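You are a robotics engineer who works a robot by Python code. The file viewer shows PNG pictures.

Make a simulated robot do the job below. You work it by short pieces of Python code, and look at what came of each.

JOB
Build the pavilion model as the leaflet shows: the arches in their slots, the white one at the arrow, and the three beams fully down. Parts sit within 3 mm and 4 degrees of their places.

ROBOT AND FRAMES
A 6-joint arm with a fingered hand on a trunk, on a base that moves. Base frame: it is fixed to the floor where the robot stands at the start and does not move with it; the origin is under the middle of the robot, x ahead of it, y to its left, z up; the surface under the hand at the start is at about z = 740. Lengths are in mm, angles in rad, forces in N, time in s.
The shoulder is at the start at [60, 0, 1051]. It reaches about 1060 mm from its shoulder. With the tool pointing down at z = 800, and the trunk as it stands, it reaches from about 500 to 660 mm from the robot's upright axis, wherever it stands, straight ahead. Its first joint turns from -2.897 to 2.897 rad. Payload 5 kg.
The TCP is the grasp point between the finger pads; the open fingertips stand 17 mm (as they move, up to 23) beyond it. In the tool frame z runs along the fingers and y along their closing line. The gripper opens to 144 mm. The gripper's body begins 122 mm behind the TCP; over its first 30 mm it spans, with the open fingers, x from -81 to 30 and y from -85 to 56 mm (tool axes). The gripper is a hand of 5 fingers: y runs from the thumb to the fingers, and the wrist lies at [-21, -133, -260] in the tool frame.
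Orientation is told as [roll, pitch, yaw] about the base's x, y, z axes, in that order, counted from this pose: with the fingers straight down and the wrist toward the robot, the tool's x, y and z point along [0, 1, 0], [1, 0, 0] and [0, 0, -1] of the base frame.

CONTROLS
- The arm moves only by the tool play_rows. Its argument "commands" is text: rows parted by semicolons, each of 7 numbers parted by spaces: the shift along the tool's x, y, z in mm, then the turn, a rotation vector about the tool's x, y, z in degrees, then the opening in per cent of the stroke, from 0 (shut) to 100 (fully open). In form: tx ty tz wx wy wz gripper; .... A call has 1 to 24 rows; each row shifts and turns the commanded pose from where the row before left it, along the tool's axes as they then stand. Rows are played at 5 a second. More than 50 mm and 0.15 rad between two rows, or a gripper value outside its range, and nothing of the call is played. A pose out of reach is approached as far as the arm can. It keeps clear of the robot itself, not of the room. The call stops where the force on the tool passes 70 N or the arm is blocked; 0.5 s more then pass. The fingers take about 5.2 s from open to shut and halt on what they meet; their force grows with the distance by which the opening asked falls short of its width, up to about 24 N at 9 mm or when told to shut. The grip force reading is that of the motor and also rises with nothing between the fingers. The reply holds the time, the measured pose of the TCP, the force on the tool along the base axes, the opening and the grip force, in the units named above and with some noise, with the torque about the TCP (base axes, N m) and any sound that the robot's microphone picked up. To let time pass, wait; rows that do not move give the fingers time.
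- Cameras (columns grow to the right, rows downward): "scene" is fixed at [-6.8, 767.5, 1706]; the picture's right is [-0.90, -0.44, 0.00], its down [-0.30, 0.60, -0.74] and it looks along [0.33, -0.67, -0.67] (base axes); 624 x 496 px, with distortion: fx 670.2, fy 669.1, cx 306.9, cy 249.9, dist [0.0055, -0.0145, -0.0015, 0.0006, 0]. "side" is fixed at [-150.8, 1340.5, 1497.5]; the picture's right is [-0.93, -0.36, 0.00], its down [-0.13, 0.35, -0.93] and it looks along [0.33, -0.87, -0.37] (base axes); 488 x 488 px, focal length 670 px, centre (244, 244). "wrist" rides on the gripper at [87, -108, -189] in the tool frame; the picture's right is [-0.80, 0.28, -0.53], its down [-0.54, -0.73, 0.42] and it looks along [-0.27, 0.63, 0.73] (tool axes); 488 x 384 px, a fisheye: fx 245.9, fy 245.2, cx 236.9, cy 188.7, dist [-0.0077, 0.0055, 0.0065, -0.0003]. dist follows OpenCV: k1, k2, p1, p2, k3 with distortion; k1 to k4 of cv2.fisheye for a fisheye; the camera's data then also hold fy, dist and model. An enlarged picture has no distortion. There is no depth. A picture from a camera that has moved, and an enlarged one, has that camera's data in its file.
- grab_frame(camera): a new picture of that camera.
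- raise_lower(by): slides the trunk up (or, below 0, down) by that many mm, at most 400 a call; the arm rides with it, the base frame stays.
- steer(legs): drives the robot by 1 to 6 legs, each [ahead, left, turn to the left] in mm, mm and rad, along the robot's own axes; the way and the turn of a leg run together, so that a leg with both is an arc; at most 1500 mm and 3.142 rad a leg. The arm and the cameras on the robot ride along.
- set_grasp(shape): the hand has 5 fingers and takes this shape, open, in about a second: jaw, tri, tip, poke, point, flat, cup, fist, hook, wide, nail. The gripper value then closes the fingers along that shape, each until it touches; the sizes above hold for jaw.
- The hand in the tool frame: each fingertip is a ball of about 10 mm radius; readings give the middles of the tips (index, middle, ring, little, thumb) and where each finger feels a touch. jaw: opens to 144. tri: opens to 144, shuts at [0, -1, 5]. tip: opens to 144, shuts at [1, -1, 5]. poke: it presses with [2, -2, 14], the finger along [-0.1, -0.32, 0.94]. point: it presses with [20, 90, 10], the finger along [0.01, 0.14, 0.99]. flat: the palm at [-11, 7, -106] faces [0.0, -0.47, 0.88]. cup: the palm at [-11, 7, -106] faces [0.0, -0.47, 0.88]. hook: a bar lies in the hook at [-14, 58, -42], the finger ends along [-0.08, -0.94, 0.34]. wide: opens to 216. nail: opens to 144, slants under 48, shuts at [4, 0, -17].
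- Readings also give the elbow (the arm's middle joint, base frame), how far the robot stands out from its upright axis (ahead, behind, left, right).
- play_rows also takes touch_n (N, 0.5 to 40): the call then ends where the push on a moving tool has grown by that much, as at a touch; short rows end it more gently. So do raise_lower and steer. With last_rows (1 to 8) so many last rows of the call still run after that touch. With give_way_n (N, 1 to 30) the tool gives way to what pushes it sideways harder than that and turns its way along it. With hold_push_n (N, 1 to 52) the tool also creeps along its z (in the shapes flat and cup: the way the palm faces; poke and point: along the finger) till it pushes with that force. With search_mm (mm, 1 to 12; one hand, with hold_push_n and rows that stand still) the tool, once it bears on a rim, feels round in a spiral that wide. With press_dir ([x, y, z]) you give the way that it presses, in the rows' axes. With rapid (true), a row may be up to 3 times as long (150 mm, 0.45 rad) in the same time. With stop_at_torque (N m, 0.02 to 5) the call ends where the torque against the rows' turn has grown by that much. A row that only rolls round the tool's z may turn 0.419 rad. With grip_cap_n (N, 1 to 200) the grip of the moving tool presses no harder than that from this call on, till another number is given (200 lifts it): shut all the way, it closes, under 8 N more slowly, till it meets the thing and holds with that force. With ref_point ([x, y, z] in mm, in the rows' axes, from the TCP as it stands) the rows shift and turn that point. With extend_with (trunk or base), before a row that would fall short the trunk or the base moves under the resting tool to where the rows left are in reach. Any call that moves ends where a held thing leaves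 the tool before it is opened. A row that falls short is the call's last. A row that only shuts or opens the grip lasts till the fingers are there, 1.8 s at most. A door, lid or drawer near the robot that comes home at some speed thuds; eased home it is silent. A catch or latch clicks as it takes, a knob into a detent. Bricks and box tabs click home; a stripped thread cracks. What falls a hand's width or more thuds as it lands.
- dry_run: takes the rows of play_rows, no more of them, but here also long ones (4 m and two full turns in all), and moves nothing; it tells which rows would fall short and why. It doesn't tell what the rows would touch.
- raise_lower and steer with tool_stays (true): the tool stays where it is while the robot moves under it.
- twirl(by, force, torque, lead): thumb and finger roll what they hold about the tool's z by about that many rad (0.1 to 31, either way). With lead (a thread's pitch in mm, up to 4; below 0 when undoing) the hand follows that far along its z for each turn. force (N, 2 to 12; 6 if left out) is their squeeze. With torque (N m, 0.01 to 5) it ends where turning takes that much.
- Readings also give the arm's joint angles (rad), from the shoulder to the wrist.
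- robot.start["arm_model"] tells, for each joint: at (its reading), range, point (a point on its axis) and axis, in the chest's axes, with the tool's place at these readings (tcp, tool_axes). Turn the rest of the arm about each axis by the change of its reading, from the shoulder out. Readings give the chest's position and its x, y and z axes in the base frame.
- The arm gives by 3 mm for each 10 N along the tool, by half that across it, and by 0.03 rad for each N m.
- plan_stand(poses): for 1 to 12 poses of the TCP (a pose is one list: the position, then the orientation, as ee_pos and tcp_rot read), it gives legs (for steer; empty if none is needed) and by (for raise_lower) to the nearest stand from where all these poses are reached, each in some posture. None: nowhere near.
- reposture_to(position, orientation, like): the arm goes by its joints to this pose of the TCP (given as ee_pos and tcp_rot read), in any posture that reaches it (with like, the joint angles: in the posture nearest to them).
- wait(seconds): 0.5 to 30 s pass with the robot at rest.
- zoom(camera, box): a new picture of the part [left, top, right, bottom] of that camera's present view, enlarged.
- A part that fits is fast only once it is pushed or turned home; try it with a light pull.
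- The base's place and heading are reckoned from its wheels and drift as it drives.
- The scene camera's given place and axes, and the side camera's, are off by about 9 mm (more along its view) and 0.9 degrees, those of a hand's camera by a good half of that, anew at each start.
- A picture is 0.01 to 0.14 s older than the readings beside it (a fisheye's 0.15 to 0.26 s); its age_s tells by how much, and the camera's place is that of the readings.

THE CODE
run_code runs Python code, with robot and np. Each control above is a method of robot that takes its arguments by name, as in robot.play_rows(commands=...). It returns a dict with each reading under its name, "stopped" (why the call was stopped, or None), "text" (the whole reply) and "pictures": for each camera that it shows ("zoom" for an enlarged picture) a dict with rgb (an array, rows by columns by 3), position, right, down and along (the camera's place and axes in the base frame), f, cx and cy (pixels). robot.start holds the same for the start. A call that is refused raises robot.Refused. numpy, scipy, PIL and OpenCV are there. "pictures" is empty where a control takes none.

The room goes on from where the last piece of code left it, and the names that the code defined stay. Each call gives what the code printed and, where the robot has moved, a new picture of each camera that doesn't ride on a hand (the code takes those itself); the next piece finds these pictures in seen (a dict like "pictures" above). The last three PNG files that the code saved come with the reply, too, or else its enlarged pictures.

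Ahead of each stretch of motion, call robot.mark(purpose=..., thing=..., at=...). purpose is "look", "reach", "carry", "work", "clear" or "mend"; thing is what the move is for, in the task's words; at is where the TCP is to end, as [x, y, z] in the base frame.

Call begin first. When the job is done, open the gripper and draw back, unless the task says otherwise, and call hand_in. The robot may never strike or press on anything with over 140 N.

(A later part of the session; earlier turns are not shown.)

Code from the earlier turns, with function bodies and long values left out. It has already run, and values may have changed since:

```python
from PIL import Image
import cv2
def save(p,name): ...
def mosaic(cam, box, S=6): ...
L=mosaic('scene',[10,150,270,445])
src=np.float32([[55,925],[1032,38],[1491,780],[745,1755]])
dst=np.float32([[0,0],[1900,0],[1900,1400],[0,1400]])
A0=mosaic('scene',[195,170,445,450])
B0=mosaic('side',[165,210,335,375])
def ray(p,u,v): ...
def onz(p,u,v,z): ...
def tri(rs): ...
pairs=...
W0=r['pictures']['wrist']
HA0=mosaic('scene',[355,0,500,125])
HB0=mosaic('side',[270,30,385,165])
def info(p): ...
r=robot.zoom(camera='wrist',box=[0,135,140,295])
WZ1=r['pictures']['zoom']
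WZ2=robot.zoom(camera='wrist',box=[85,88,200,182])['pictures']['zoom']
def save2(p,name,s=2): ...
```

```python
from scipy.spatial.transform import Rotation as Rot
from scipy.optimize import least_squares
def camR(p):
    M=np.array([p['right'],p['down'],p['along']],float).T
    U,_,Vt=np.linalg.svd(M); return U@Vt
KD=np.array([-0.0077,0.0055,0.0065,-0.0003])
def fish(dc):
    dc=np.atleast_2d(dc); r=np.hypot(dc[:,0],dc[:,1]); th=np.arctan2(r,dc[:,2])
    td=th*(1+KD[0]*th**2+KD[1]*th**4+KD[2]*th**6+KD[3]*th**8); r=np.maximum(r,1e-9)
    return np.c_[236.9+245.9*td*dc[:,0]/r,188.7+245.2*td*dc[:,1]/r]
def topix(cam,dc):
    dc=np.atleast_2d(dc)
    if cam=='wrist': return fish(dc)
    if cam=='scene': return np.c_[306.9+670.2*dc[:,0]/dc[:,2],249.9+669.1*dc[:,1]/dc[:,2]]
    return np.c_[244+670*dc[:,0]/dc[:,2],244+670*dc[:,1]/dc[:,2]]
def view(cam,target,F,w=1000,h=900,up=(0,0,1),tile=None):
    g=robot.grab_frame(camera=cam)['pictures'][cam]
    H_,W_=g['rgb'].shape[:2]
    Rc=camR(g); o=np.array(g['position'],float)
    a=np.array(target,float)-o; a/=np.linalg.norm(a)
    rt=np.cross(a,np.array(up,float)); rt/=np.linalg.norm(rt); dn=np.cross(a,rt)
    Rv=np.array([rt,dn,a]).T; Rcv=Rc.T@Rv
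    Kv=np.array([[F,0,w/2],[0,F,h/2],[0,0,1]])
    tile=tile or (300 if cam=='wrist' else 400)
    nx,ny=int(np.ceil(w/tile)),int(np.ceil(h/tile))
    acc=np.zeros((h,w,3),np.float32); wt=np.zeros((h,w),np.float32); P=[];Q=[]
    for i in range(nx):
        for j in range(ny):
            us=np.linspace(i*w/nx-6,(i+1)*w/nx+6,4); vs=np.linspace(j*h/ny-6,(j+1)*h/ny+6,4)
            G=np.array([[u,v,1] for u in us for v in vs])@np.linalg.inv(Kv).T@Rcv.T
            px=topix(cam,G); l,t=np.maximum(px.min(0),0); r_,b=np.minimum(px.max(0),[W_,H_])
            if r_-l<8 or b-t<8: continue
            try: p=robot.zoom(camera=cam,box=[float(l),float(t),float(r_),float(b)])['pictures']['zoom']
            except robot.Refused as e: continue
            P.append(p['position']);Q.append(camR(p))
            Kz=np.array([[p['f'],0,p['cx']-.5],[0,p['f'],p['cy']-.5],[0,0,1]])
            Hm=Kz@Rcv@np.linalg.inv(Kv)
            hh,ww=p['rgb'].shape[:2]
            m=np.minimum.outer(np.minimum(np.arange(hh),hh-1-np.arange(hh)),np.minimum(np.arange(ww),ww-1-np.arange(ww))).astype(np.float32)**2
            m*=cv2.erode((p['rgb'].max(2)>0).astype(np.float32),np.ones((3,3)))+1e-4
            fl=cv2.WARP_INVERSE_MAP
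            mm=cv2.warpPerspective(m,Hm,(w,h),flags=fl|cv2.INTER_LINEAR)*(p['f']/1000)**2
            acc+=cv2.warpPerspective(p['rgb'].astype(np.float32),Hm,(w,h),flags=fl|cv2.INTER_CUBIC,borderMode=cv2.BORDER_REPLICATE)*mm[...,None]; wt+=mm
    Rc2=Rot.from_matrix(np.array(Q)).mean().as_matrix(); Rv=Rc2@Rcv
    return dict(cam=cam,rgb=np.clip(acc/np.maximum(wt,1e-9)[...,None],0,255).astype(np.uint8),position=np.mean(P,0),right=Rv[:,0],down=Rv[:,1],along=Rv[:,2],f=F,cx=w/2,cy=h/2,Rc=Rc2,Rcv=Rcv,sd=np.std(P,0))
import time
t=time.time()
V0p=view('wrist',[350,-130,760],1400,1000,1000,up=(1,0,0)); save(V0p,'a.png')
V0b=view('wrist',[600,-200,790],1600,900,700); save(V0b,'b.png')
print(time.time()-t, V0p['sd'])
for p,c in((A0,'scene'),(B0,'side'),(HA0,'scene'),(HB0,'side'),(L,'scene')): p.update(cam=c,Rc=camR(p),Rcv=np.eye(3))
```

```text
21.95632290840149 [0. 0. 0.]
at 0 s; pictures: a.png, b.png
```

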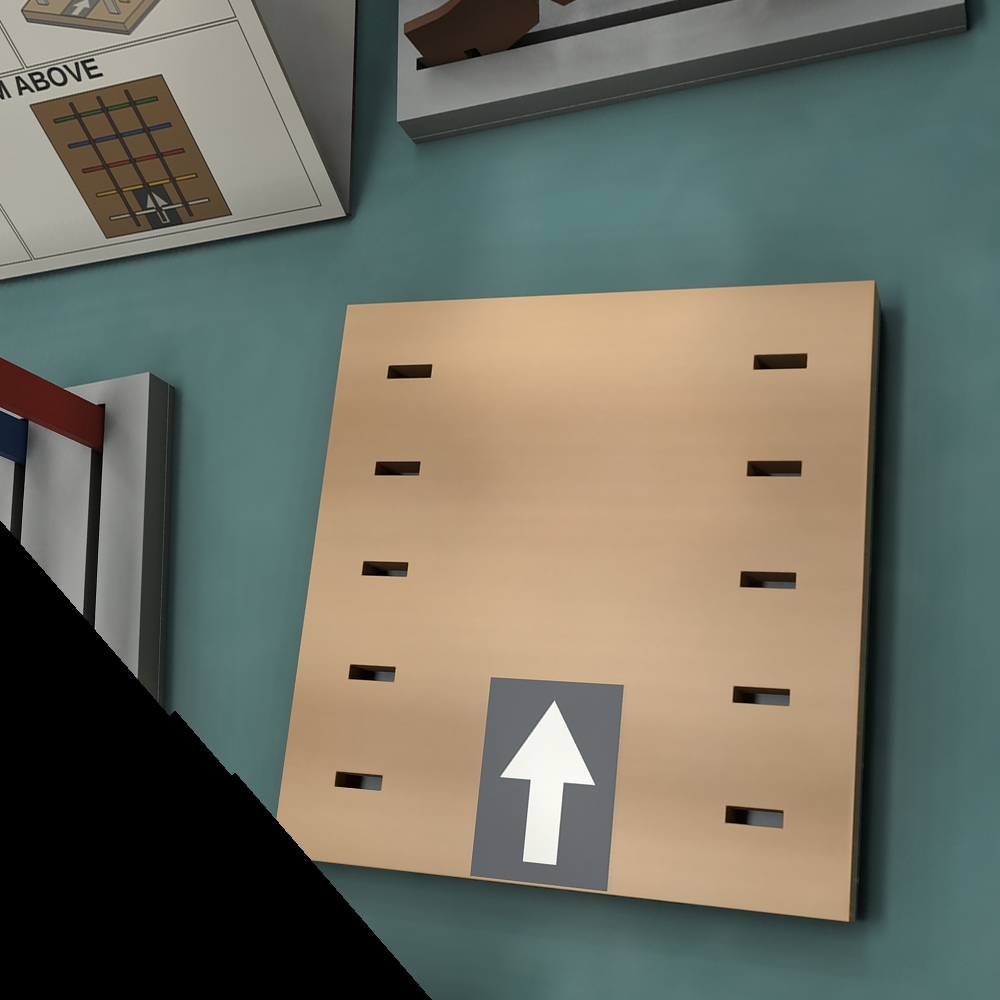

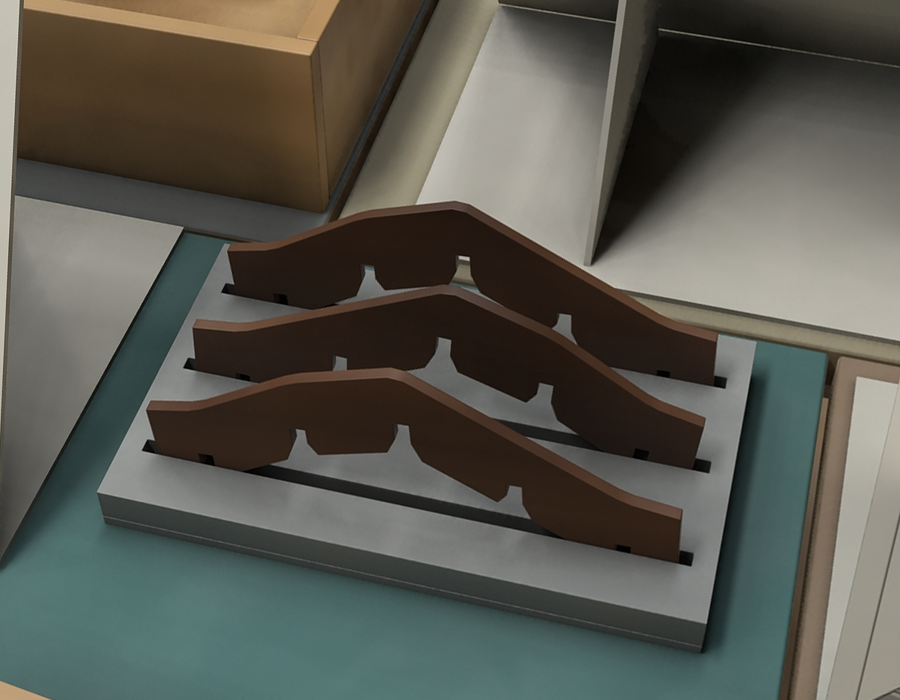

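```python
R0=np.array([[0,1,0],[1,0,0],[0,0,-1.]]).T
def rpy2R(r): return Rot.from_euler('xyz',r).as_matrix()@R0
def R2rpy(R): return Rot.from_matrix(R@R0.T).as_euler('xyz')
def Rz(a): c,s=np.cos(a),np.sin(a); return np.array([[c,-s,0],[s,c,0],[0,0,1.]])
def rv(v): return cv2.Rodrigues(np.asarray(v,float))[0]
def campose(p,P):
    c=P['c_'+p['cam']]
    o=p['position']+p['Rc']@c[:3]; R=p['Rc']@rv(c[3:]*1e-3)@p['Rcv']
    k=p.get('key')
    if k and k in P:
        d=P[k]; Rd=rv(d[3:]*1e-3); piv=p.get('piv',o); o=piv+Rd@(o-piv)+d[:3]; R=Rd@R
    return o,R
def proj(p,P,X):
    o,R=campose(p,P); d=(np.atleast_2d(X)-o)@R
    return np.c_[p['cx']+p['f']*d[:,0]/d[:,2],p['cy']+p['f']*d[:,1]/d[:,2]]
def ray2(p,P,u,v):
    o,R=campose(p,P); d=R@np.array([(u-p['cx'])/p['f'],(v-p['cy'])/p['f'],1]); return o,d/np.linalg.norm(d)
def onplane(p,P,u,v,x0,n):
    o,d=ray2(p,P,u,v); return o+d*((np.array(x0)-o)@n)/(d@n)
def solve(P,free,fun,loss='linear',cov=False,**kw):
    sz=[len(np.atleast_1d(P[k])) for k in free]; ix=np.cumsum([0]+sz)
    def un(x):
        Q=dict(P)
        for k,a,b in zip(free,ix[:-1],ix[1:]): Q[k]=x[a:b].copy()
        return Q
    x0=np.concatenate([np.atleast_1d(P[k]) for k in free]).astype(float)
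    s=least_squares(lambda x:fun(un(x)),x0,loss=loss,x_scale='jac',**kw)
    Q=un(s.x)
    if cov:
        sd=np.sqrt(np.abs(np.diag(np.linalg.pinv(s.jac.T@s.jac)))); return Q,s,{k:sd[a:b] for k,a,b in zip(free,ix[:-1],ix[1:])}
    return Q,s
def loc(q,v): return np.asarray(v,float)@Rz(np.radians(q[3])).T+q[:3]
P=dict(c_scene=np.zeros(6),c_side=np.zeros(6),c_wrist=np.zeros(6),
 plate=np.array([340,-150,760,-5.]),pd=np.array([110,100,40,70.]),
 rack=np.array([340,130,760,0.]),rd=np.array([100,110.]),brack=np.array([600,-200,760,0.]),bd=np.array([60,115.]),tz=np.array([740.]),leaf=np.array([510,-60.]))
tcp0=np.array(robot.start['ee_pos']);Rt0=rpy2R(robot.start['tcp_rot']);ft=np.array(robot.start['fingertips'])
def obs0(P):
    pl=lambda a,b:loc(P['plate'],[a*P['pd'][0],b*P['pd'][1],0]); sl=lambda i,b:loc(P['plate'],[(i-3)*P['pd'][2],b*P['pd'][3],0])
    rk=lambda a,b,z=0:loc(P['rack'],[a*P['rd'][0],b*P['rd'][1],z*(P['tz'][0]-P['rack'][2])]); bk=lambda a,b,z=0:loc(P['brack'],[a*P['bd'][0],b*P['bd'][1],z*(P['tz'][0]-P['brack'][2])])
    O=[(A0,pl(1,-1),846,312),(A0,pl(1,1),531,650),(A0,pl(-1,1),1109,910),(A0,pl(-1,-1),1390,528),(B0,pl(1,-1),585,239),(V0p,pl(1,1),347,305),(V0p,pl(1,-1),874.5,280.5),(V0p,pl(-1,-1),849.5,921)]
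    for i,(a,b,c,d) in enumerate([((1072.5,811),(1272.5,549.5),(358.5,781),(754.5,817)),((965,762.5),(1168.5,507.5),(372,673),(761.5,696)),((859.5,716),(1067.5,466.5),(385,569),(768,580)),((756,670),(968.5,426.5),(397.5,468),(774.5,468.5)),((655.5,625),(872,387),(409.5,371.5),(780.5,361.5))],1):
        O+=[(A0,sl(i,1),*a),(A0,sl(i,-1),*b),(V0p,sl(i,1),*c),(V0p,sl(i,-1),*d)]
    O+=[(B0,sl(5,-1),613,275),(B0,sl(4,-1),693,291),(B0,sl(3,-1),775,307),(B0,sl(2,-1),858,323.5),(B0,sl(1,1),814,473)]
    O+=[(A0,rk(1,1),108,1358),(A0,rk(-1,1),719,1595),(A0,rk(-1,-1),988,1047),(A0,rk(-1,1,1),719,1636),(B0,rk(1,1),104,783),(B0,rk(-1,1),615,872),(B0,rk(-1,-1),771,595),(B0,rk(-1,1,1),615,921),(B0,rk(1,1,1),106,830),(V0p,rk(1,-1),149,372.5),(V0p,rk(1,-1,1),175,387)]
    O+=[(A0,bk(-1,-1),633,181),(A0,bk(-1,1),343,549),(B0,bk(-1,-1),402,186),(V0p,bk(-1,1),397,122),(V0b,bk(-1,1),97,492),(V0b,bk(-1,-1),706.5,624),(V0b,bk(1,-1),756,341),(V0b,bk(1,1),224,244),(V0b,bk(-1,-1,1),701,653)]
    return O
def camprior(P):
    return np.concatenate([P['c_scene']/[5,5,8,9,9,9],P['c_side']/[5,5,8,9,9,9],P['c_wrist']/[3,3,4,5,5,5]])
def f0(P):
    r=[(proj(p,P,X)[0]-[u,v])/0.8 for p,X,u,v in obs0(P)]
    for p,i,u,v in [(HA0,0,115,535),(HA0,4,593,630),(HB0,0,93,677),(HB0,4,449,702)]:
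        r.append((proj(p,P,tcp0+Rt0@ft[i])[0]-[u,v])/7)
    return np.concatenate(r+[camprior(P),(P['tz']-740)/4])
P,s,sd=solve(P,[k for k in P if k!='leaf'],f0,cov=True)
np.set_printoptions(precision=2)
for k in sd: print(k,P[k],sd[k])
print(s.fun)
```

```text
c_scene [  8.67   1.54 -13.02  -1.41   6.43   2.47] [2.79 2.19 4.4  1.2  1.92 1.85]
c_side [ -3.4   -2.     3.17 -10.8   -2.03   5.46] [3.63 2.1  5.9  0.94 1.99 1.6 ]
c_wrist [ 1.77  0.17  2.94 -1.02  1.37  2.37] [2.1  1.84 2.08 2.07 2.58 1.97]
plate [ 319.87 -161.25  767.26   -6.36] [1.52 2.54 2.18 0.13]
pd [108.92 104.28  39.76  72.61] [0.42 0.4  0.15 0.28]
rack [327.18 126.3  763.32   2.14] [1.75 2.57 2.21 0.14]
rd [ 94.29 103.93] [0.37 0.41]
brack [ 592.21 -202.24  763.1     0.34] [2.18 2.75 2.23 0.14]
bd [ 69.18 114.2 ] [0.38 0.45]
tz [743.64] [2.27]
[ 0.06 -0.67 -0.56 -1.86 -0.34  0.42 -0.87 -0.17 -0.11  0.06  0.13  0.26  0.57 -0.05 -0.13 -0.28  0.99 -0.05 -0.43  0.13  0.16  0.19  0.09 -0.31  0.09  0.56
  0.32  0.19  0.05  0.12 -0.11 -0.07 -0.11  0.09  0.18  0.15 -0.04 -0.08 -0.03 -0.06  0.28  0.37  0.31 -0.   -0.08  0.57 -0.26  0.01 -0.1   0.73  0.    0.3
 -0.03 -0.04 -0.18 -0.2   0.13 -0.01  0.3  -0.26 -0.15 -0.14  0.09 -0.26  0.06  0.15 -0.35  1.12  0.35 -0.01  0.94  0.16 -0.59 -1.26 -0.08 -0.76  0.02 -0.39
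  0.3   0.35 -0.54  0.27  0.28  0.57  0.17 -0.66 -0.49  0.35 -0.33  0.16  0.14 -0.23 -0.26  0.42  0.24 -0.25 -0.51  0.68  0.47 -0.73  0.68  0.48 -0.07 -0.43
 -0.71  0.47  0.09 -0.34  0.49 -0.56 -0.25  0.34 -0.   -0.17  1.73  0.31 -1.63 -0.16  0.71  0.27 -0.68 -0.4   0.4  -1.2  -0.23  0.61  0.59  0.06  0.73 -0.2
  0.27  0.47  0.91]
at 0 s; pictures: none, as the robot has not moved
```

```python
P,s,sd=solve(P,[k for k in P if k!='leaf'],lambda P:np.r_[f0(P),(P['pd'][2]-40)/0.02],cov=True)
for k in sd: print(k,P[k],sd[k])
from PIL import ImageDraw
def unloc(q,X): return (np.asarray(X,float)-q[:3])@Rz(np.radians(q[3]))
def ortho(p,P,o,ex,ey,xr,yr,s=6,grid=10,gain=1.0):
    xs=np.arange(xr[0],xr[1],1/s); ys=np.arange(yr[1],yr[0],-1/s)
    X=np.array(o)+xs[None,:,None]*np.array(ex)+ys[:,None,None]*np.array(ey)
    uv=proj(p,P,X.reshape(-1,3)).reshape(len(ys),len(xs),2).astype(np.float32)
    im=Image.fromarray(np.clip(gain*cv2.remap(p['rgb'],uv[...,0],uv[...,1],cv2.INTER_CUBIC),0,255).astype(np.uint8)); d=ImageDraw.Draw(im)
    if grid:
        for x in np.arange(np.ceil(xr[0]/grid)*grid,xr[1],grid):
            d.text(((x-xr[0])*s-5,0),str(int(x)),fill=(255,0,255))
            for y in np.arange(np.ceil(yr[0]/grid)*grid,yr[1],grid):
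                u,v=(x-xr[0])*s,(yr[1]-y)*s; d.line([u-2,v,u+2,v],fill=(255,0,255)); d.line([u,v-2,u,v+2],fill=(255,0,255)); d.text((0,v-5),str(int(y)),fill=(255,0,255))
    return np.array(im)
Z=np.array([0,0,1.])
for uv in [(714,1516),(722,1501),(770,1404),(777,1390),(824,1298),(831,1285),(874,1196),(882,1183),(923,1099),(930,1086),(177,1313),(424,929)]:
    print(unloc(P['rack'],onplane(A0,P,*uv,P['rack'][:3],Z)))
for uv in [(141,450),(146,440),(692,566),(693.5,553),(183,368),(187,358),(710,474),(712,461),(221,293),(225,284),(726,389),(727.5,377)]:
    print(unloc(P['brack'],onplane(V0b,P,*uv,P['brack'][:3],Z)))
Rr=Rz(np.radians(P['rack'][3]))
ims=[ortho(B0,P,loc(P['rack'],[0,79,0]),Rr[:,0],Z,(-100,100),(-15,70),7),ortho(A0,P,loc(P['rack'],[0,79,0]),Rr[:,0],Z,(-100,100),(-15,70),7)]
Image.fromarray(np.vstack(ims)).save('a.png')
Rb=Rz(np.radians(P['brack'][3]))
ims=[ortho(V0b,P,loc(P['brack'],[x,0,0]),-Rb[:,1],Z,(-110,110),(-10,80),6,gain=2) for x in(-43,-3,37)]
Image.fromarray(np.vstack(ims)).save('b.png')
```

```text
c_scene [  8.32   2.05 -17.99  -1.55   6.05   2.65] [2.78 2.17 2.97 1.19 1.9  1.84]
c_side [ -3.97  -0.89  -4.14 -10.87  -2.22   5.56] [3.62 1.98 3.47 0.93 1.98 1.6 ]
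c_wrist [ 3.07  0.79  3.13 -1.07  1.92  2.21] [1.92 1.79 2.08 2.07 2.56 1.96]
plate [ 320.65 -162.15  764.95   -6.36] [1.44 2.47 1.58 0.13]
pd [109.52 104.82  40.    72.98] [0.16 0.2  0.02 0.13]
rack [327.98 126.88 761.     2.14] [1.68 2.54 1.62 0.14]
rd [ 94.81 104.48] [0.16 0.2 ]
brack [ 594.53 -203.39  760.76    0.35] [1.58 2.65 1.63 0.14]
bd [ 69.59 114.82] [0.27 0.19]
tz [741.21] [1.63]
[-83.7   82.29   0.  ]
[-83.82  76.99   0.  ]
[-83.66  42.27   0.  ]
[-83.65  37.12   0.  ]
[-83.88   2.42   0.  ]
[-84.01  -2.65   0.  ]
[-83.58 -37.53   0.  ]
[-83.98 -42.95   0.  ]
[-83.67 -77.46   0.  ]
[-83.81 -83.     0.  ]
[84.48 82.59  0.  ]
[ 84.58 -77.48   0.  ]
[-46.29 106.43   0.  ]
[-41.18 106.43   0.  ]
[ -46.74 -106.09    0.  ]
[ -40.94 -105.76    0.  ]
[ -2.6  106.01   0.  ]
[  2.9 106.4   0. ]
[  -3.27 -106.33    0.  ]
[   3.17 -106.17    0.  ]
[ 41.05 105.77   0.  ]
[ 46.49 105.97   0.  ]
[  40.82 -106.34    0.  ]
[  47.31 -106.04    0.  ]
at 0 s; pictures: a.png, b.png
```

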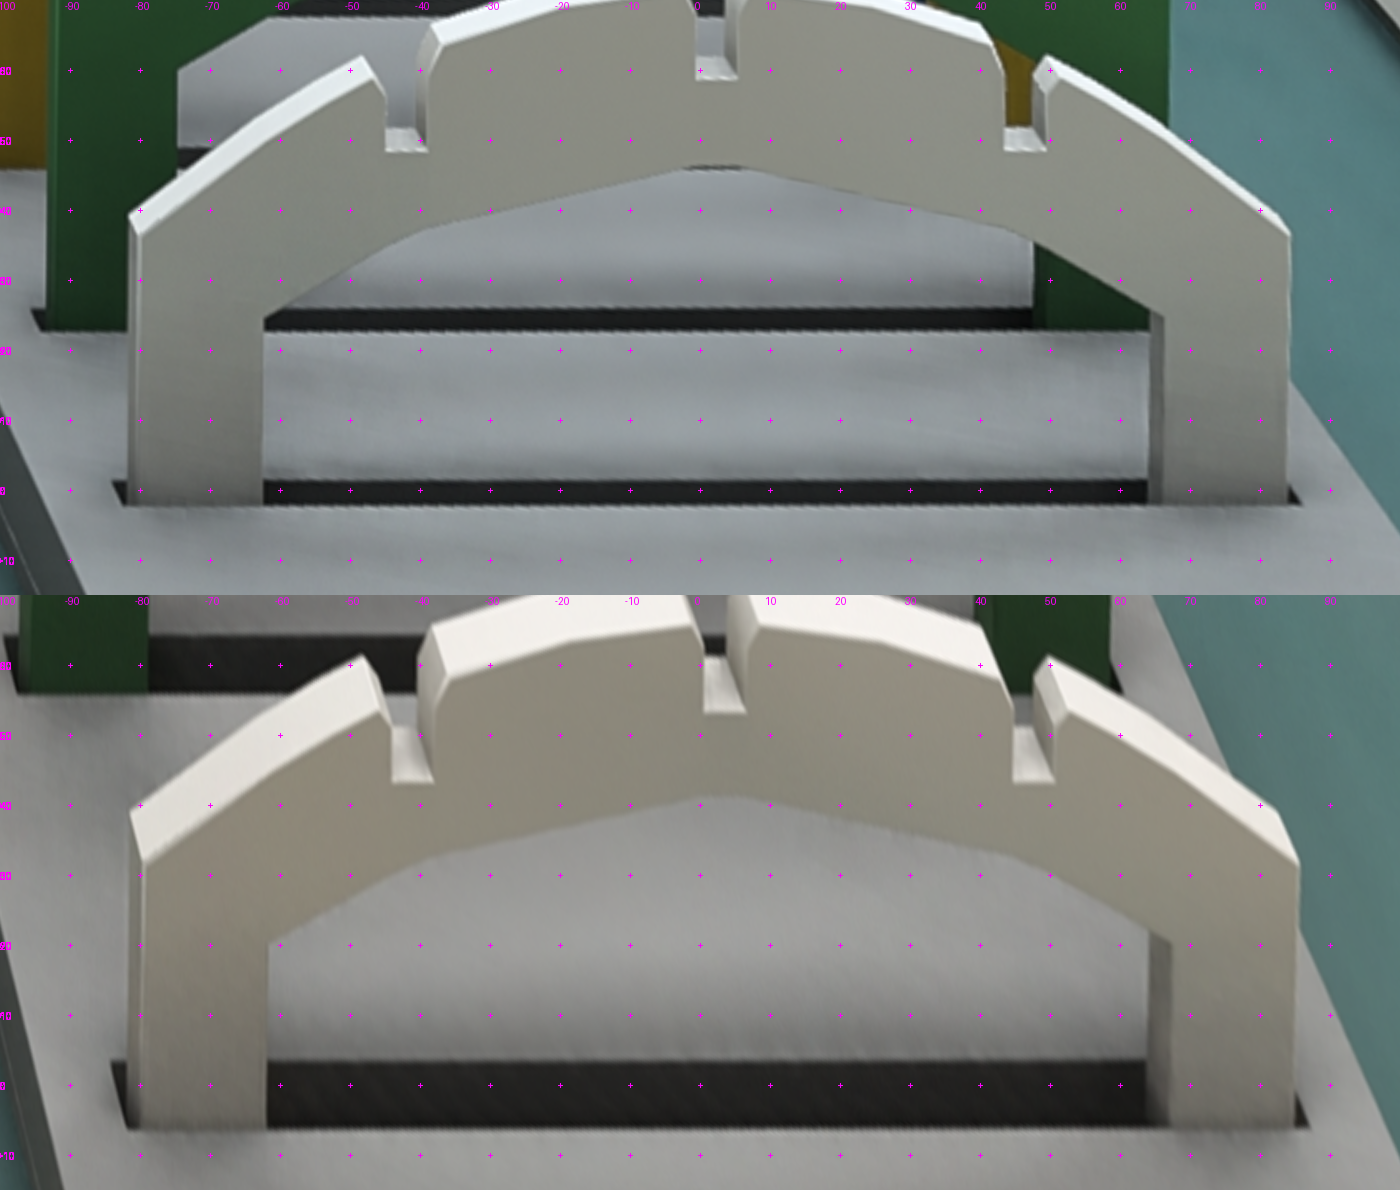

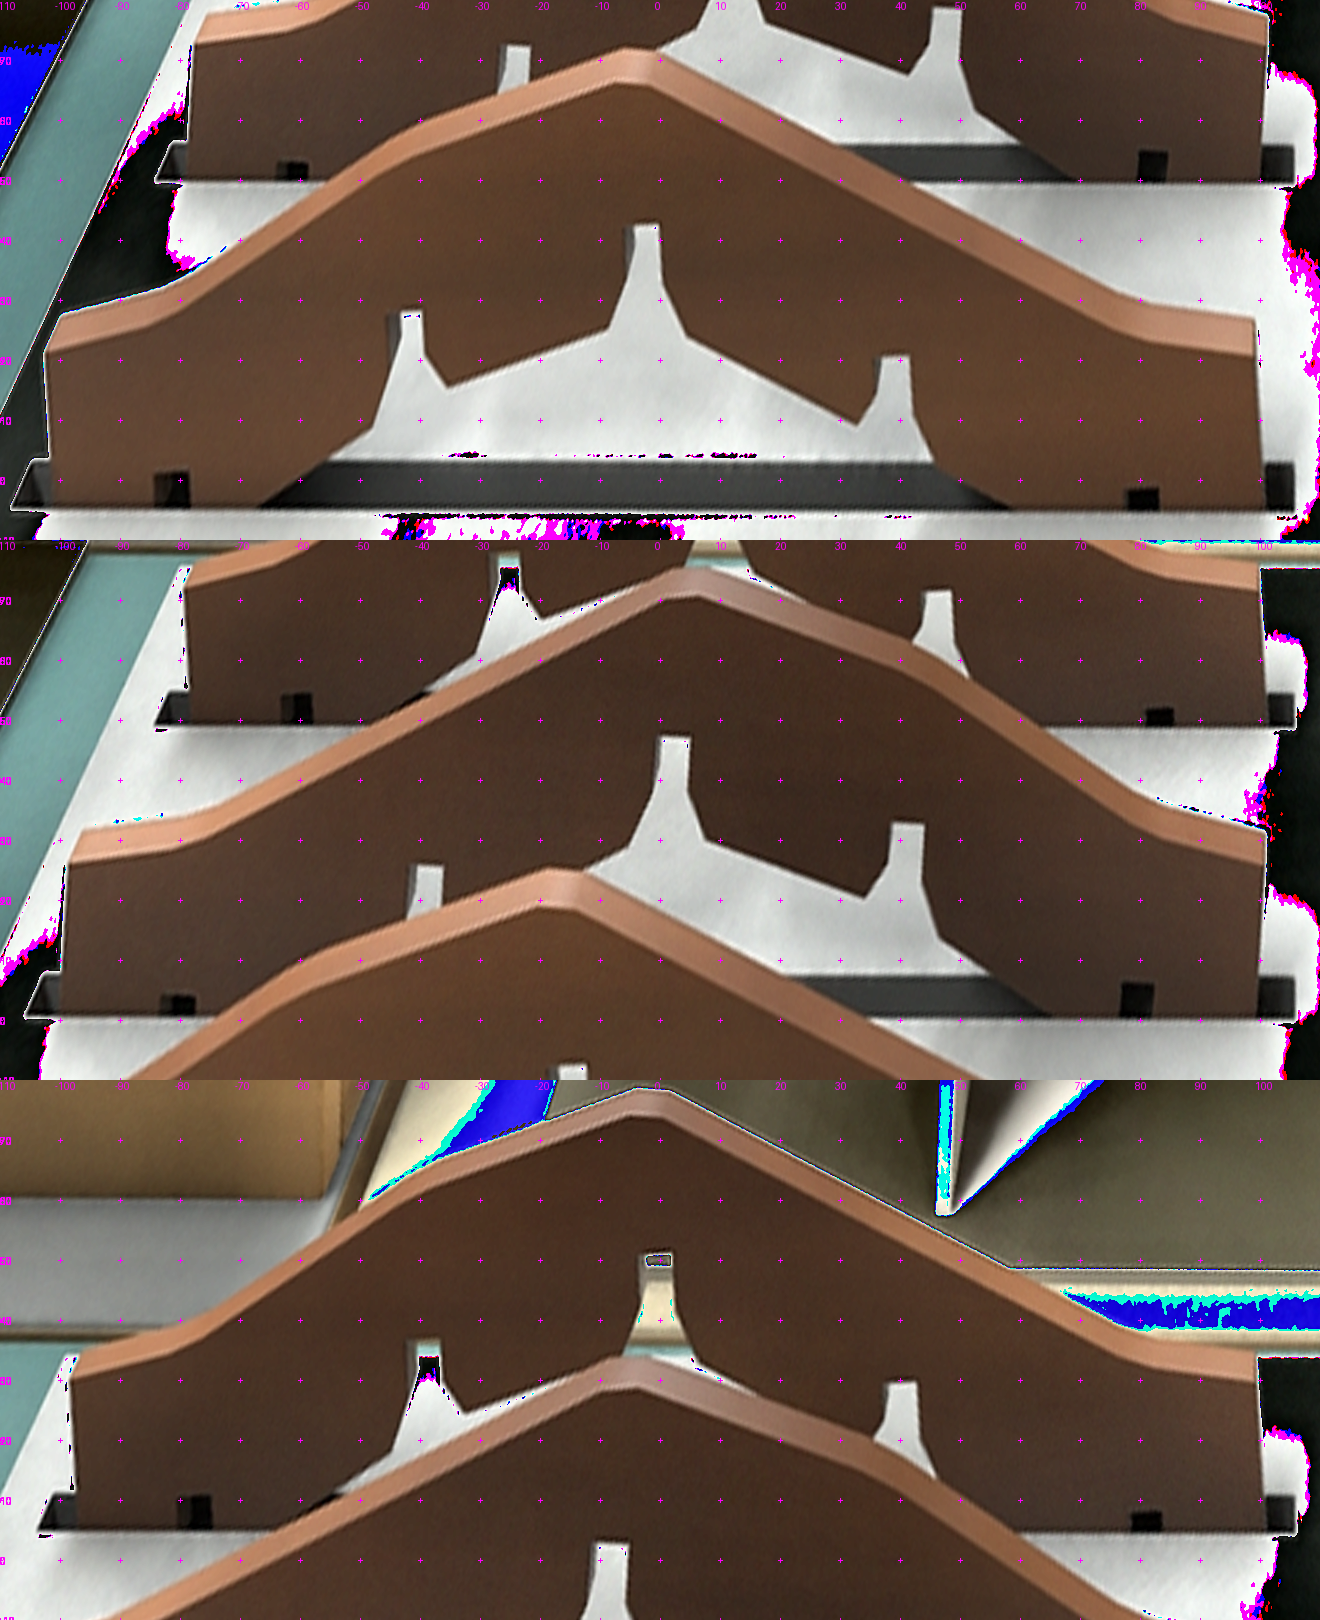

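```python
AM=robot.start['arm_model']; q0=np.array(AM['at']); AP=np.array(AM['point']); AX=np.array(AM['axis']); RG=np.array(AM['range'])
JI=[0,1,3,4,5,6]
def fk(q,all=False):
    R=np.eye(3);t=np.zeros(3);ps=[];ax=[]
    for i in JI:
        a=AX[i]/np.linalg.norm(AX[i]); ps.append(R@AP[i]+t); ax.append(R@a)
        Ri=rv(a*(q[i]-q0[i])); t=R@(AP[i]-Ri@AP[i])+t; R=R@Ri
    p=R@np.array(AM['tcp'])+t; Rt=R@np.array(AM['tool_axes']).T
    return (p,Rt,np.array(ps),np.array(ax)) if all else (p,Rt)
def ik(p,R,q):
    q=np.array(q,float)
    for it in range(60):
        pc,Rc,ps,ax=fk(q,True)
        e=np.r_[(p-pc)/300,Rot.from_matrix(R@Rc.T).as_rotvec()]
        if np.linalg.norm(e)<1e-4: return q,True
        J=np.vstack([np.cross(ax,pc-ps).T/300,ax.T])
        d=np.linalg.solve(J.T@J+1e-4*np.eye(6),J.T@e); d*=min(1,0.3/np.abs(d).max()); q[JI]+=d
    return q,False
def Ry(d): return rpy2R([0,0,np.radians(d)])
poses={'pickW+':([328,207,820],92),'pickW-':([328,207,820],-88),'pickR+':([328,47,868],92),'pickR-':([328,47,868],-88),'plW':([241,-153,822],-6),'plG':([400,-171,834],-6),'b1':([550,-203,820],0),'b3':([638,-203,820],0),'b3up':([638,-203,950],0),'pb1':([325,-118,885],-96),'pb2':([320,-162,895],84),'pb3':([316,-206,885],-96)}
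for bx,by,dz in [(0,0,0),(-200,0,0),(-230,-60,0),(-200,0,-60)]:
    print('stand',bx,by,dz)
    for k,(p,y) in poses.items():
        pc=np.array(p)-[bx,by,1050+dz]; q,ok=ik(np.array([500,-150,-150.]),Ry(0),q0)
        for f in np.linspace(0,1,8): q,ok=ik(np.array([500,-150,-150.])*(1-f)+f*pc,Ry(y*f),q)
        print('  ',k,ok,q[JI],'LIM' if ((q<RG[:,0]-1e-6)|(q>RG[:,1]+1e-6)).any() else '')
print(robot.plan_stand(poses=[list(map(float,p))+[0,0,float(np.radians(y))] for p,y in poses.values()])['text'])
for uv in [(55,925),(1032,38),(1491,780),(745,1755)]: print(onplane(L,P,*uv,[0,0,745],Z))
print(tri([ray2(L,P,1032,38),ray2(dict(robot.start['pictures']['side'],cam='side',Rc=B0['Rc'],Rcv=np.eye(3)),P,149,180)]),tri([ray2(L,P,55,925),ray2(dict(robot.start['pictures']['side'],cam='side',Rc=B0['Rc'],Rcv=np.eye(3)),P,43,241)]))
```

```text
stand 0 0 0
   pickW+ True [-0.25  0.02  2.54  0.84  0.86 -2.46] 
   pickW- True [-0.95  0.27  2.21 -0.82  1.45  2.31] 
   pickR+ True [ 0.28 -0.1   2.51  0.35  1.28 -2.7 ] 
   pickR- True [-0.64 -0.12  2.53 -0.97  1.42  2.1 ] 
   plW True [ 1.29 -0.42  2.92  0.88  0.79 -2.29] LIM
   plG True [ 0.72 -0.1   2.63  1.29  0.42 -2.  ] LIM
   b1 True [ 0.56  0.29  2.19  1.19  0.39 -1.84] 
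   b3 True [ 0.47  0.45  1.94  0.96  0.37 -1.5 ] 
   b3up True [ 0.47  0.25  1.85  0.42  0.61 -1.05] 
   pb1 True [-0.06 -0.3   2.63 -1.09  1.26  1.84] LIM
   pb2 True [ 0.84  0.08  2.22  0.    1.59 -3.01] LIM
   pb3 True [ 0.28 -0.29  2.63 -1.14  1.04  1.71] LIM
stand -200 0 0
   pickW+ True [-0.15  0.45  1.93  0.6   1.04 -2.35] 
   pickW- True [-0.65  0.58  1.73 -0.99  1.54  2.01] 
   pickR+ True [ 0.17  0.37  1.91  0.33  1.33 -2.55] 
   pickR- True [-0.38  0.31  1.99 -1.05  1.39  1.89] 
   plW True [ 0.58 -0.01  2.57  1.53  0.32 -2.08] LIM
   plG True [ 0.42  0.3   2.12  1.02  0.24 -1.39] 
   b1 True [ 0.38  0.68  1.55  0.56  0.43 -1.05] 
   b3 True [ 0.34  0.9   1.16  0.28  0.58 -0.8 ] 
   b3up True [ 0.34  0.78  1.05  0.09  0.84 -0.72] 
   pb1 True [-0.04  0.24  2.04 -1.09  1.29  1.78] 
   pb2 True [ 0.57  0.46  1.7   0.11  1.61 -2.75] 
   pb3 True [ 0.16  0.23  2.06 -1.12  1.16  1.7 ] 
stand -230 -60 0
   pickW+ True [-0.25  0.54  1.79  0.6   1.02 -2.23] 
   pickW- True [-0.7   0.72  1.48 -1.01  1.68  1.93] 
   pickR+ True [ 0.05  0.42  1.83  0.39  1.28 -2.44] 
   pickR- True [-0.47  0.43  1.81 -1.05  1.5   1.87] 
   plW True [ 0.35 -0.01  2.57  1.86  0.18 -2.16] LIM
   plG True [ 0.27  0.32  2.09  0.79  0.15 -0.99] 
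   b1 True [ 0.27  0.7   1.51  0.41  0.39 -0.81] 
   b3 True [ 0.24  0.94  1.09  0.16  0.58 -0.61] 
   b3up True [ 0.24  0.82  0.97 -0.    0.85 -0.58] 
   pb1 True [-0.15  0.33  1.93 -1.08  1.39  1.8 ] 
   pb2 True [ 0.45  0.45  1.71  0.18  1.53 -2.64] 
   pb3 True [ 0.02  0.29  1.98 -1.1   1.27  1.74] 
stand -200 0 -60
   pickW+ True [-0.15  0.35  1.91  0.49  1.15 -2.27] 
   pickW- True [-0.65  0.48  1.7  -1.03  1.67  1.9 ] 
   pickR+ True [ 0.17  0.28  1.86  0.25  1.46 -2.51] 
   pickR- True [-0.38  0.22  1.95 -1.08  1.53  1.75] 
   plW True [ 0.58 -0.17  2.53  0.88  0.39 -1.44] 
   plG True [ 0.42  0.19  2.09  0.57  0.35 -0.98] 
   b1 True [ 0.38  0.59  1.53  0.39  0.54 -0.93] 
   b3 True [ 0.34  0.83  1.13  0.18  0.69 -0.75] 
   b3up True [ 0.34  0.75  0.94  0.    0.99 -0.72] 
   pb1 True [-0.04  0.15  1.99 -1.1   1.42  1.63] 
   pb2 True [ 0.57  0.39  1.65  0.03  1.75 -2.74] 
   pb3 True [ 0.16  0.14  2.   -1.1   1.29  1.55] 
legs: [[-75.0, 75.0, 0.0], [0.0, 0.0, 0.262]]
by: -100.0
[886.82 206.67 745.  ]
[ 886.11 -366.41  745.  ]
[494.26 -60.44 745.  ]
[494.23 359.44 745.  ]
(array([ 637.25,  -53.53, 1010.78]), [0.6, 0.6]) (array([ 644.58,  360.18, 1006.3 ]), [1.5, 1.5])
at 0 s; pictures: scene, side
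```

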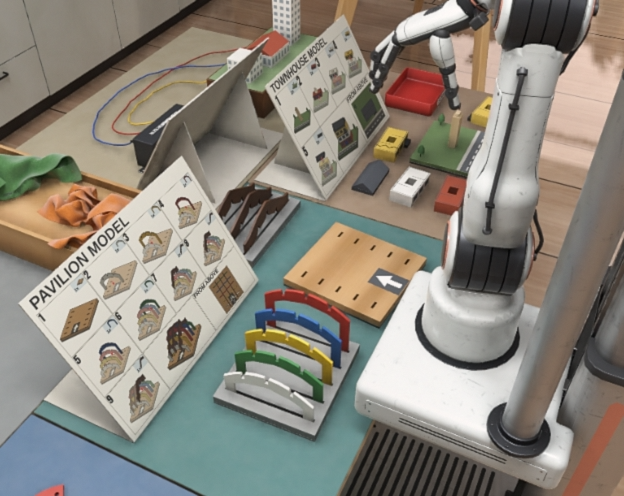

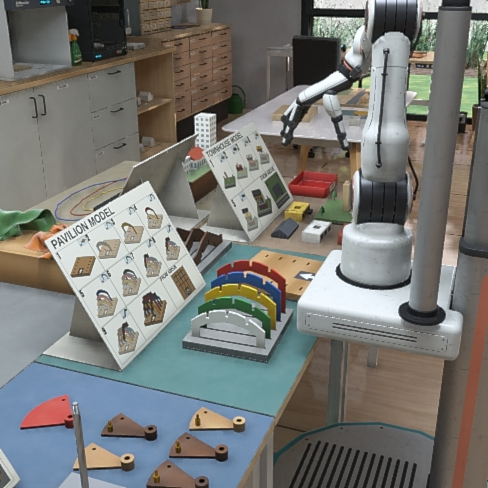

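```python
for bx,by,dz in [(-220,0,-100)]:
    for k,(p,y) in poses.items():
        pc=np.array(p)-[bx,by,1050+dz]; q,ok=ik(np.array([500,-150,-50.]),Ry(0),q0)
        for f in np.linspace(0,1,8): q,ok=ik(np.array([500,-150,-50.])*(1-f)+f*pc,Ry(y*f),q)
        lim=((q<RG[:,0]-1e-6)|(q>RG[:,1]+1e-6)).any()
        print('  ',k,ok,q[JI],'LIM' if lim else ''); assert ok and not lim
robot.mark(purpose='reach',thing='white arch',at=[329,207,822])
r=robot.steer(legs=[[-220,0,0]]); print(r['text'])
if not r['stopped']:
    r=robot.raise_lower(by=-100); print(r['text'])
    r=robot.set_grasp(shape='tri'); print(r['text'])
last=r
```

```text
pickW+ True [-0.14  0.34  1.81  0.41  1.25 -2.21] 
   pickW- True [-0.63  0.47  1.61 -1.07  1.78  1.78] 
   pickR+ True [ 0.17  0.29  1.75  0.19  1.57 -2.48] 
   pickR- True [-0.37  0.22  1.84 -1.11  1.63  1.63] 
   plW True [ 0.54 -0.21  2.45  0.6   0.46 -1.15] 
   plG True [ 0.4   0.17  1.99  0.36  0.45 -0.8 ] 
   b1 True [ 0.37  0.6   1.42  0.26  0.65 -0.84] 
   b3 True [ 0.33  0.87  0.96  0.08  0.83 -0.71] 
   b3up True [ 0.33  0.86  0.66 -0.1   1.19 -0.71] 
   pb1 True [-0.03  0.16  1.88 -1.12  1.53  1.52] 
   pb2 True [ 0.55  0.4   1.53 -0.02  1.86 -2.72] 
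   pb3 True [ 0.15  0.15  1.89 -1.1   1.39  1.43] 
t: 1.8
ee_pos: [85.5, -391.9, 1050.1]
tcp_rot: [0.002, 0.0, 0.007]
wrist_force: [-0.1, 1.2, -0.2]
wrist_torque: [0.05, 0.02, -0.02]
gripper_width: 143.9
gripper_force: 0.0
shape: jaw
fingertips: [[8.5, 81.3, 4.9], [-15.7, 82.3, 5.9], [-39.3, 83.4, -0.1], [-61.0, 80.1, -26.4], [0.4, -82.9, 2.9]]
joint angles: [1.3, -0.026, 0.0, 1.925, 0.305, 1.358, -1.943]
elbow: [-162.0, -29.5, 1403.8]
trunk travel left (down, up): [-460.0, 130.0]
robot x, y, heading: [-226.5, 3.1, 0.004]
stands out: [417.0, 319.0, 319.0, 483.0]
chest position: [-225.6, -1.7, 1050.9]
chest axes: [[1.0, 0.0069, -0.0004], [-0.0069, 1.0, 0.0006], [0.0004, -0.0006, 1.0]]
t: 3.6
ee_pos: [87.2, -391.6, 949.6]
tcp_rot: [0.002, 0.0, 0.007]
wrist_force: [-1.0, 0.4, 0.0]
wrist_torque: [0.02, -0.03, 0.0]
gripper_width: 143.9
gripper_force: 0.0
shape: jaw
fingertips: [[8.5, 81.3, 4.9], [-15.7, 82.3, 5.9], [-39.3, 83.4, -0.1], [-61.0, 80.1, -26.4], [0.4, -82.9, 2.9]]
joint angles: [1.299, -0.028, 0.0, 1.925, 0.305, 1.356, -1.943]
elbow: [-157.4, -26.5, 1304.2]
trunk travel left (down, up): [-360.0, 230.0]
robot x, y, heading: [-226.7, 3.1, 0.004]
stands out: [417.0, 319.0, 319.0, 483.0]
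chest position: [-225.6, -1.0, 952.0]
chest axes: [[1.0, 0.007, 0.0], [-0.007, 1.0, 0.0006], [0.0, -0.0006, 1.0]]
t: 4.5
ee_pos: [87.0, -391.6, 949.1]
tcp_rot: [0.002, -0.002, 0.004]
wrist_force: [0.4, 1.0, 0.6]
wrist_torque: [-0.01, 0.02, 0.0]
gripper_width: 142.2
gripper_force: 0.0
shape: tri
fingertips: [[11.5, 80.7, 5.2], [-12.3, 81.2, 6.1], [-36.8, -10.4, -75.7], [-52.0, -13.7, -80.0], [0.4, -82.9, 2.9]]
joint angles: [1.299, -0.028, 0.0, 1.927, 0.305, 1.354, -1.941]
elbow: [-157.4, -26.5, 1304.2]
trunk travel left (down, up): [-360.0, 230.0]
robot x, y, heading: [-226.7, 3.1, 0.004]
stands out: [417.0, 319.0, 319.0, 483.0]
chest position: [-225.6, -1.0, 952.0]
chest axes: [[1.0, 0.007, 0.0], [-0.007, 1.0, 0.0006], [0.0, -0.0006, 1.0]]
at 4 s; pictures: scene, side
```

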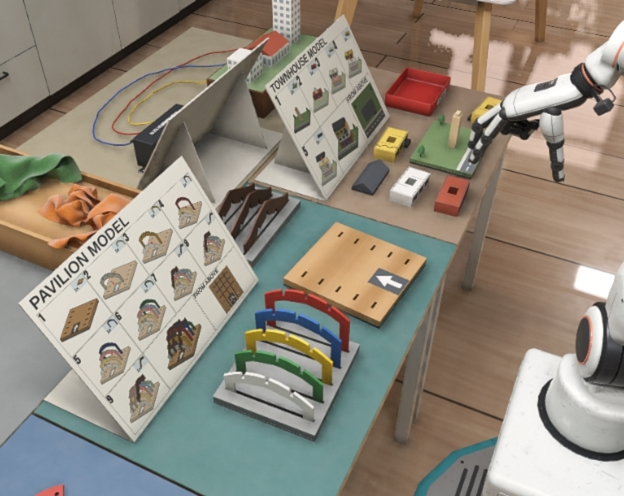

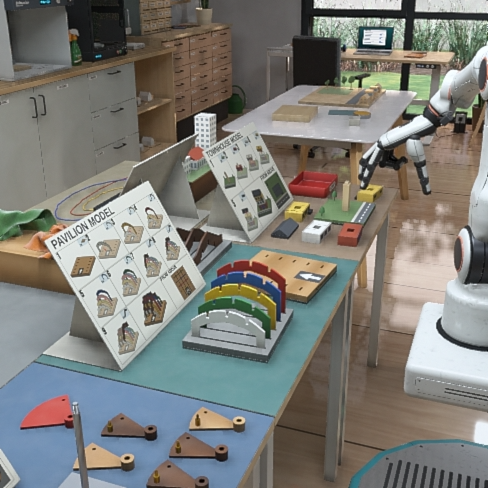

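```python
import pickle
POSE={}
def meas(r=None):
    r=r or last; return np.array(r['ee_pos'],float),rpy2R(r['tcp_rot'])
def tag(p,key):
    p['key']=key; p['piv'],p['Rt']=meas(); p['ft']=np.array(last['fingertips']); POSE[key]=last; return p
for p in (V0p,V0b): p.update(key='k0',piv=tcp0,Rt=Rt0)
POSE['k0']=robot.start
V1p=tag(view('wrist',[330,-100,765],1400,1100,800),'k1'); save(V1p,'a.png')
A1=view('scene',[320,-162,765],4000,1100,800); B1=view('side',[320,-162,765],4000,700,450)
from scipy.interpolate import CubicSpline, PchipInterpolator
CMD=dict(p=meas()[0],R=meas()[1],g=100.)
def rows_for(poses,p=None,R=None):
    p=CMD['p'] if p is None else p; R=CMD['R'] if R is None else R; out=[]
    for pn,Rn,g in poses:
        d=R.T@(pn-p); w=np.degrees(Rot.from_matrix(R.T@Rn).as_rotvec())
        out.append(' '.join(f'{v:.3f}' for v in [*d,*w,g])); p,R=pn,Rn
    return '; '.join(out)
def path(way,R=None,g=None,step=40,astep=0.12,nmin=3,rwin=(0,1),gwin=(0,1),blend=30):
    pts=np.array([CMD['p']]+[np.array(w,float) for w in way]); R=CMD['R'] if R is None else R; g=CMD['g'] if g is None else g
    D=[pts[0]]
    for i in range(1,len(pts)-1):
        a,b,c=pts[i-1],pts[i],pts[i+1]; la,lc=np.linalg.norm(b-a),np.linalg.norm(c-b)
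        bl=blend[i-1] if isinstance(blend,(list,tuple)) else (blend,blend)
        s=b+(a-b)/la*min(bl[0],la/2); e=b+(c-b)/lc*min(bl[1],lc/2)
        D+=[(1-t)**2*s+2*t*(1-t)*b+t*t*e for t in np.linspace(0,1,12)]
    D=np.array(D+[pts[-1]]); S=np.r_[0,np.cumsum(np.linalg.norm(np.diff(D,axis=0),axis=1))]+np.arange(len(D))*1e-9
    w=Rot.from_matrix(R@CMD['R'].T).as_rotvec()
    def prof(t,a=0.22):
        v=1/(1-a); return v*t*t/(2*a) if t<a else (1-v*(1-t)**2/(2*a) if t>1-a else v*(t-a/2))
    for n in range(nmin,49):
        out=[];fs=[0];frs=[0]
        for i in range(1,n+1):
            f=prof(i/n); fr=np.clip((f-rwin[0])/(rwin[1]-rwin[0]),0,1); fg=np.clip((i/n-gwin[0])/(gwin[1]-gwin[0]+1e-9),0,1)
            out.append((np.array([np.interp(f*S[-1],S,D[:,k]) for k in range(3)]),rv(w*fr)@CMD['R'],CMD['g']+(g-CMD['g'])*fg)); fs.append(f); frs.append(fr)
        if np.diff(fs).max()*S[-1]<=step and np.diff(frs).max()*np.linalg.norm(w)<=astep: break
    return out
def brief(r):
    p,R=meas(r)
    print('t',r['t'],'pos',p,'rpy',np.degrees(r['tcp_rot']),'F',r['wrist_force'],'T',r['wrist_torque'],'w',r['gripper_width'],'gf',r['gripper_force'],'stop:',r['stopped'])
    print('   meas-cmd',p-CMD['p'],np.degrees(Rot.from_matrix(R@CMD['R'].T).as_rotvec()),'trunk',r['trunk travel left (down, up)'][0])
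    std={'t','ee_pos','tcp_rot','wrist_force','wrist_torque','gripper_width','gripper_force','shape','fingertips','joint angles','elbow','trunk travel left (down, up)','robot x, y, heading','stands out','chest position','chest axes'}
    for l in r['text'].split('\n'):
        if l.split(':')[0] not in std: print('   ',l)
LOG=[]
def play(poses,quiet=False,**kw):
    global last
    for i in range(0,len(poses),24):
        ch=poses[i:i+24]
        r=robot.play_rows(commands=rows_for(ch),**kw); last=r
        CMD.update(p=ch[-1][0].copy(),R=ch[-1][1].copy(),g=ch[-1][2]); LOG.append((dict(CMD),{k:v for k,v in r.items() if k!='pictures'}))
        if r['stopped']: break
    if not quiet: brief(r)
    return r
ps=path([[270,-190,950]],Ry(-10),g=13,gwin=(0,0.0),step=20)
print(len(ps),robot.dry_run(commands=rows_for(ps))['text'])
robot.mark(purpose='reach',thing='white arch',at=[329,207,822])
r=play(ps); print(r['fingertips'])
```

```text
18 every row is in reach
fingertips at the last pose, as now bent (base frame): [[350.0, -192.0, 946.0], [347.0, -215.0, 945.0], [253.0, -223.0, 1027.0], [247.0, -238.0, 1031.0], [187.0, -175.0, 948.0]]
t 8.5 pos [ 269.6 -189.1  950.7] rpy [-0.06  0.29 -9.4 ] F [0.1, -0.8, 0.7] T [-0.03, 0.03, 0.03] w 20.1 gf 0.1 stop: None
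   meas-cmd [-0.4  0.9  0.7] [-0.01  0.29  0.6 ] trunk -360.0
    joints allow a turn about the tool's z of: [0.175, -1.745]
[[11.6, 19.5, 5.9], [-13.4, 19.0, 4.8], [-34.6, -10.0, -78.1], [-52.6, -12.3, -86.8], [-0.3, -21.6, 4.1]]
at 8 s; pictures: scene, side, a.png
```

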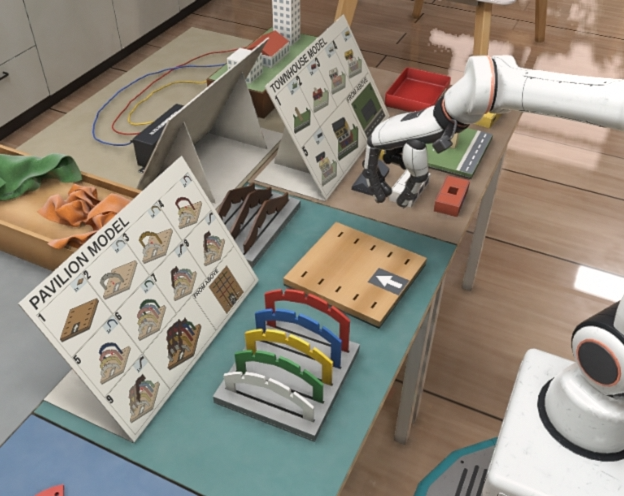

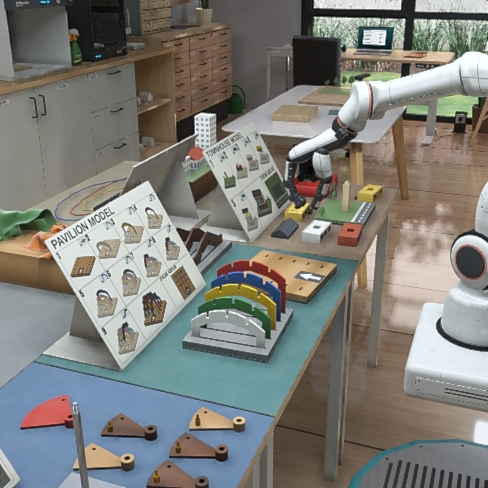

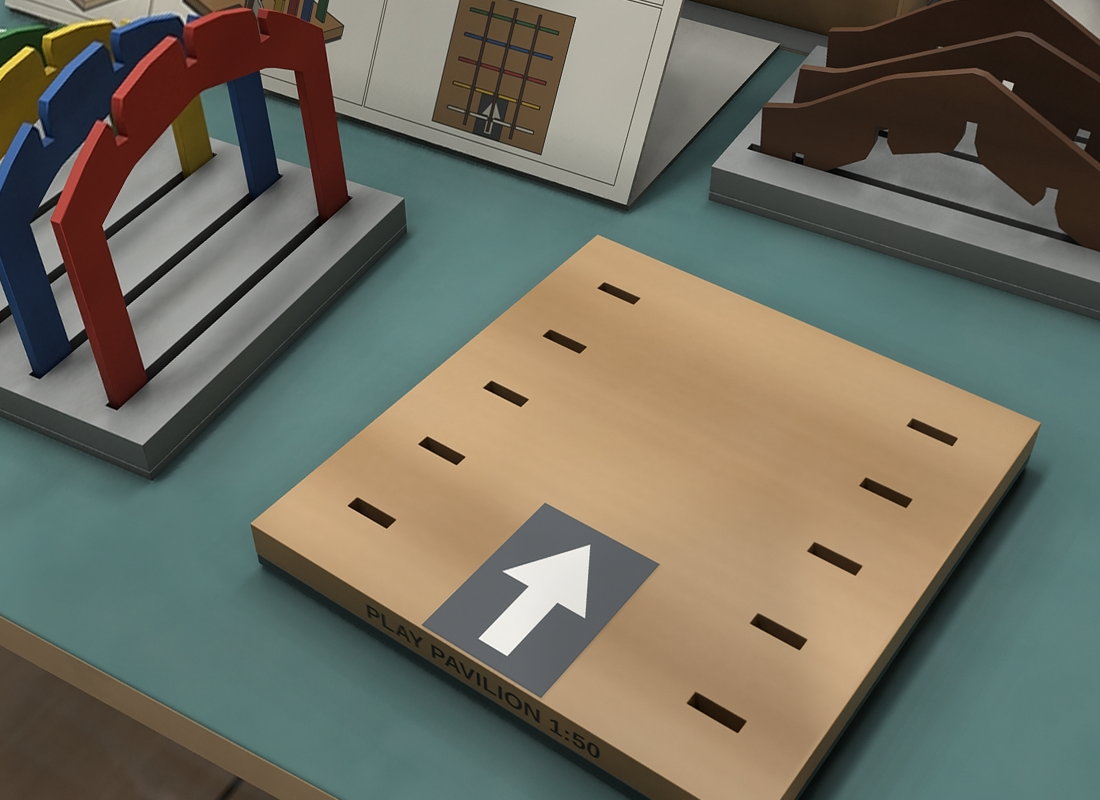

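```python
V2p=tag(view('wrist',[320,-162,765],1400,1000,1000,up=(1,0,0)),'k2'); save(V2p,'a.png')
p_,R_=meas()
HA2=tag(view('scene',p_+[0,0,50],4000,600,600),'h2'); HB2=tag(view('side',p_+[0,0,50],4000,500,500),'h2')
ims=[ortho(h,P,p_,R_[:,1],-R_[:,2],(-90,90),(-30,140),5) for h in (HB2,HA2)]
Image.fromarray(np.hstack(ims)).save('b.png')
g=robot.grab_frame(camera='wrist')['pictures']['wrist']; save2(g,'c.png')
print(last['text'])
```

```text
t: 8.5
ee_pos: [269.6, -189.1, 950.7]
tcp_rot: [-0.001, 0.005, -0.164]
wrist_force: [0.1, -0.8, 0.7]
wrist_torque: [-0.03, 0.03, 0.03]
gripper_width: 20.1
gripper_force: 0.1
shape: tri
fingertips: [[11.6, 19.5, 5.9], [-13.4, 19.0, 4.8], [-34.6, -10.0, -78.1], [-52.6, -12.3, -86.8], [-0.3, -21.6, 4.1]]
joint angles: [0.564, -0.243, 0.0, 2.136, 0.164, 0.787, -0.819]
elbow: [-207.4, 23.1, 1303.2]
joints allow a turn about the tool's z of: [0.175, -1.745]
trunk travel left (down, up): [-360.0, 230.0]
robot x, y, heading: [-226.7, 3.1, 0.004]
stands out: [568.0, 319.0, 319.0, 319.0]
chest position: [-225.3, -0.5, 952.0]
chest axes: [[1.0, 0.007, -0.0004], [-0.007, 1.0, 0.0], [0.0004, 0.0, 1.0]]
at 8 s; pictures: a.png, b.png, c.png
```

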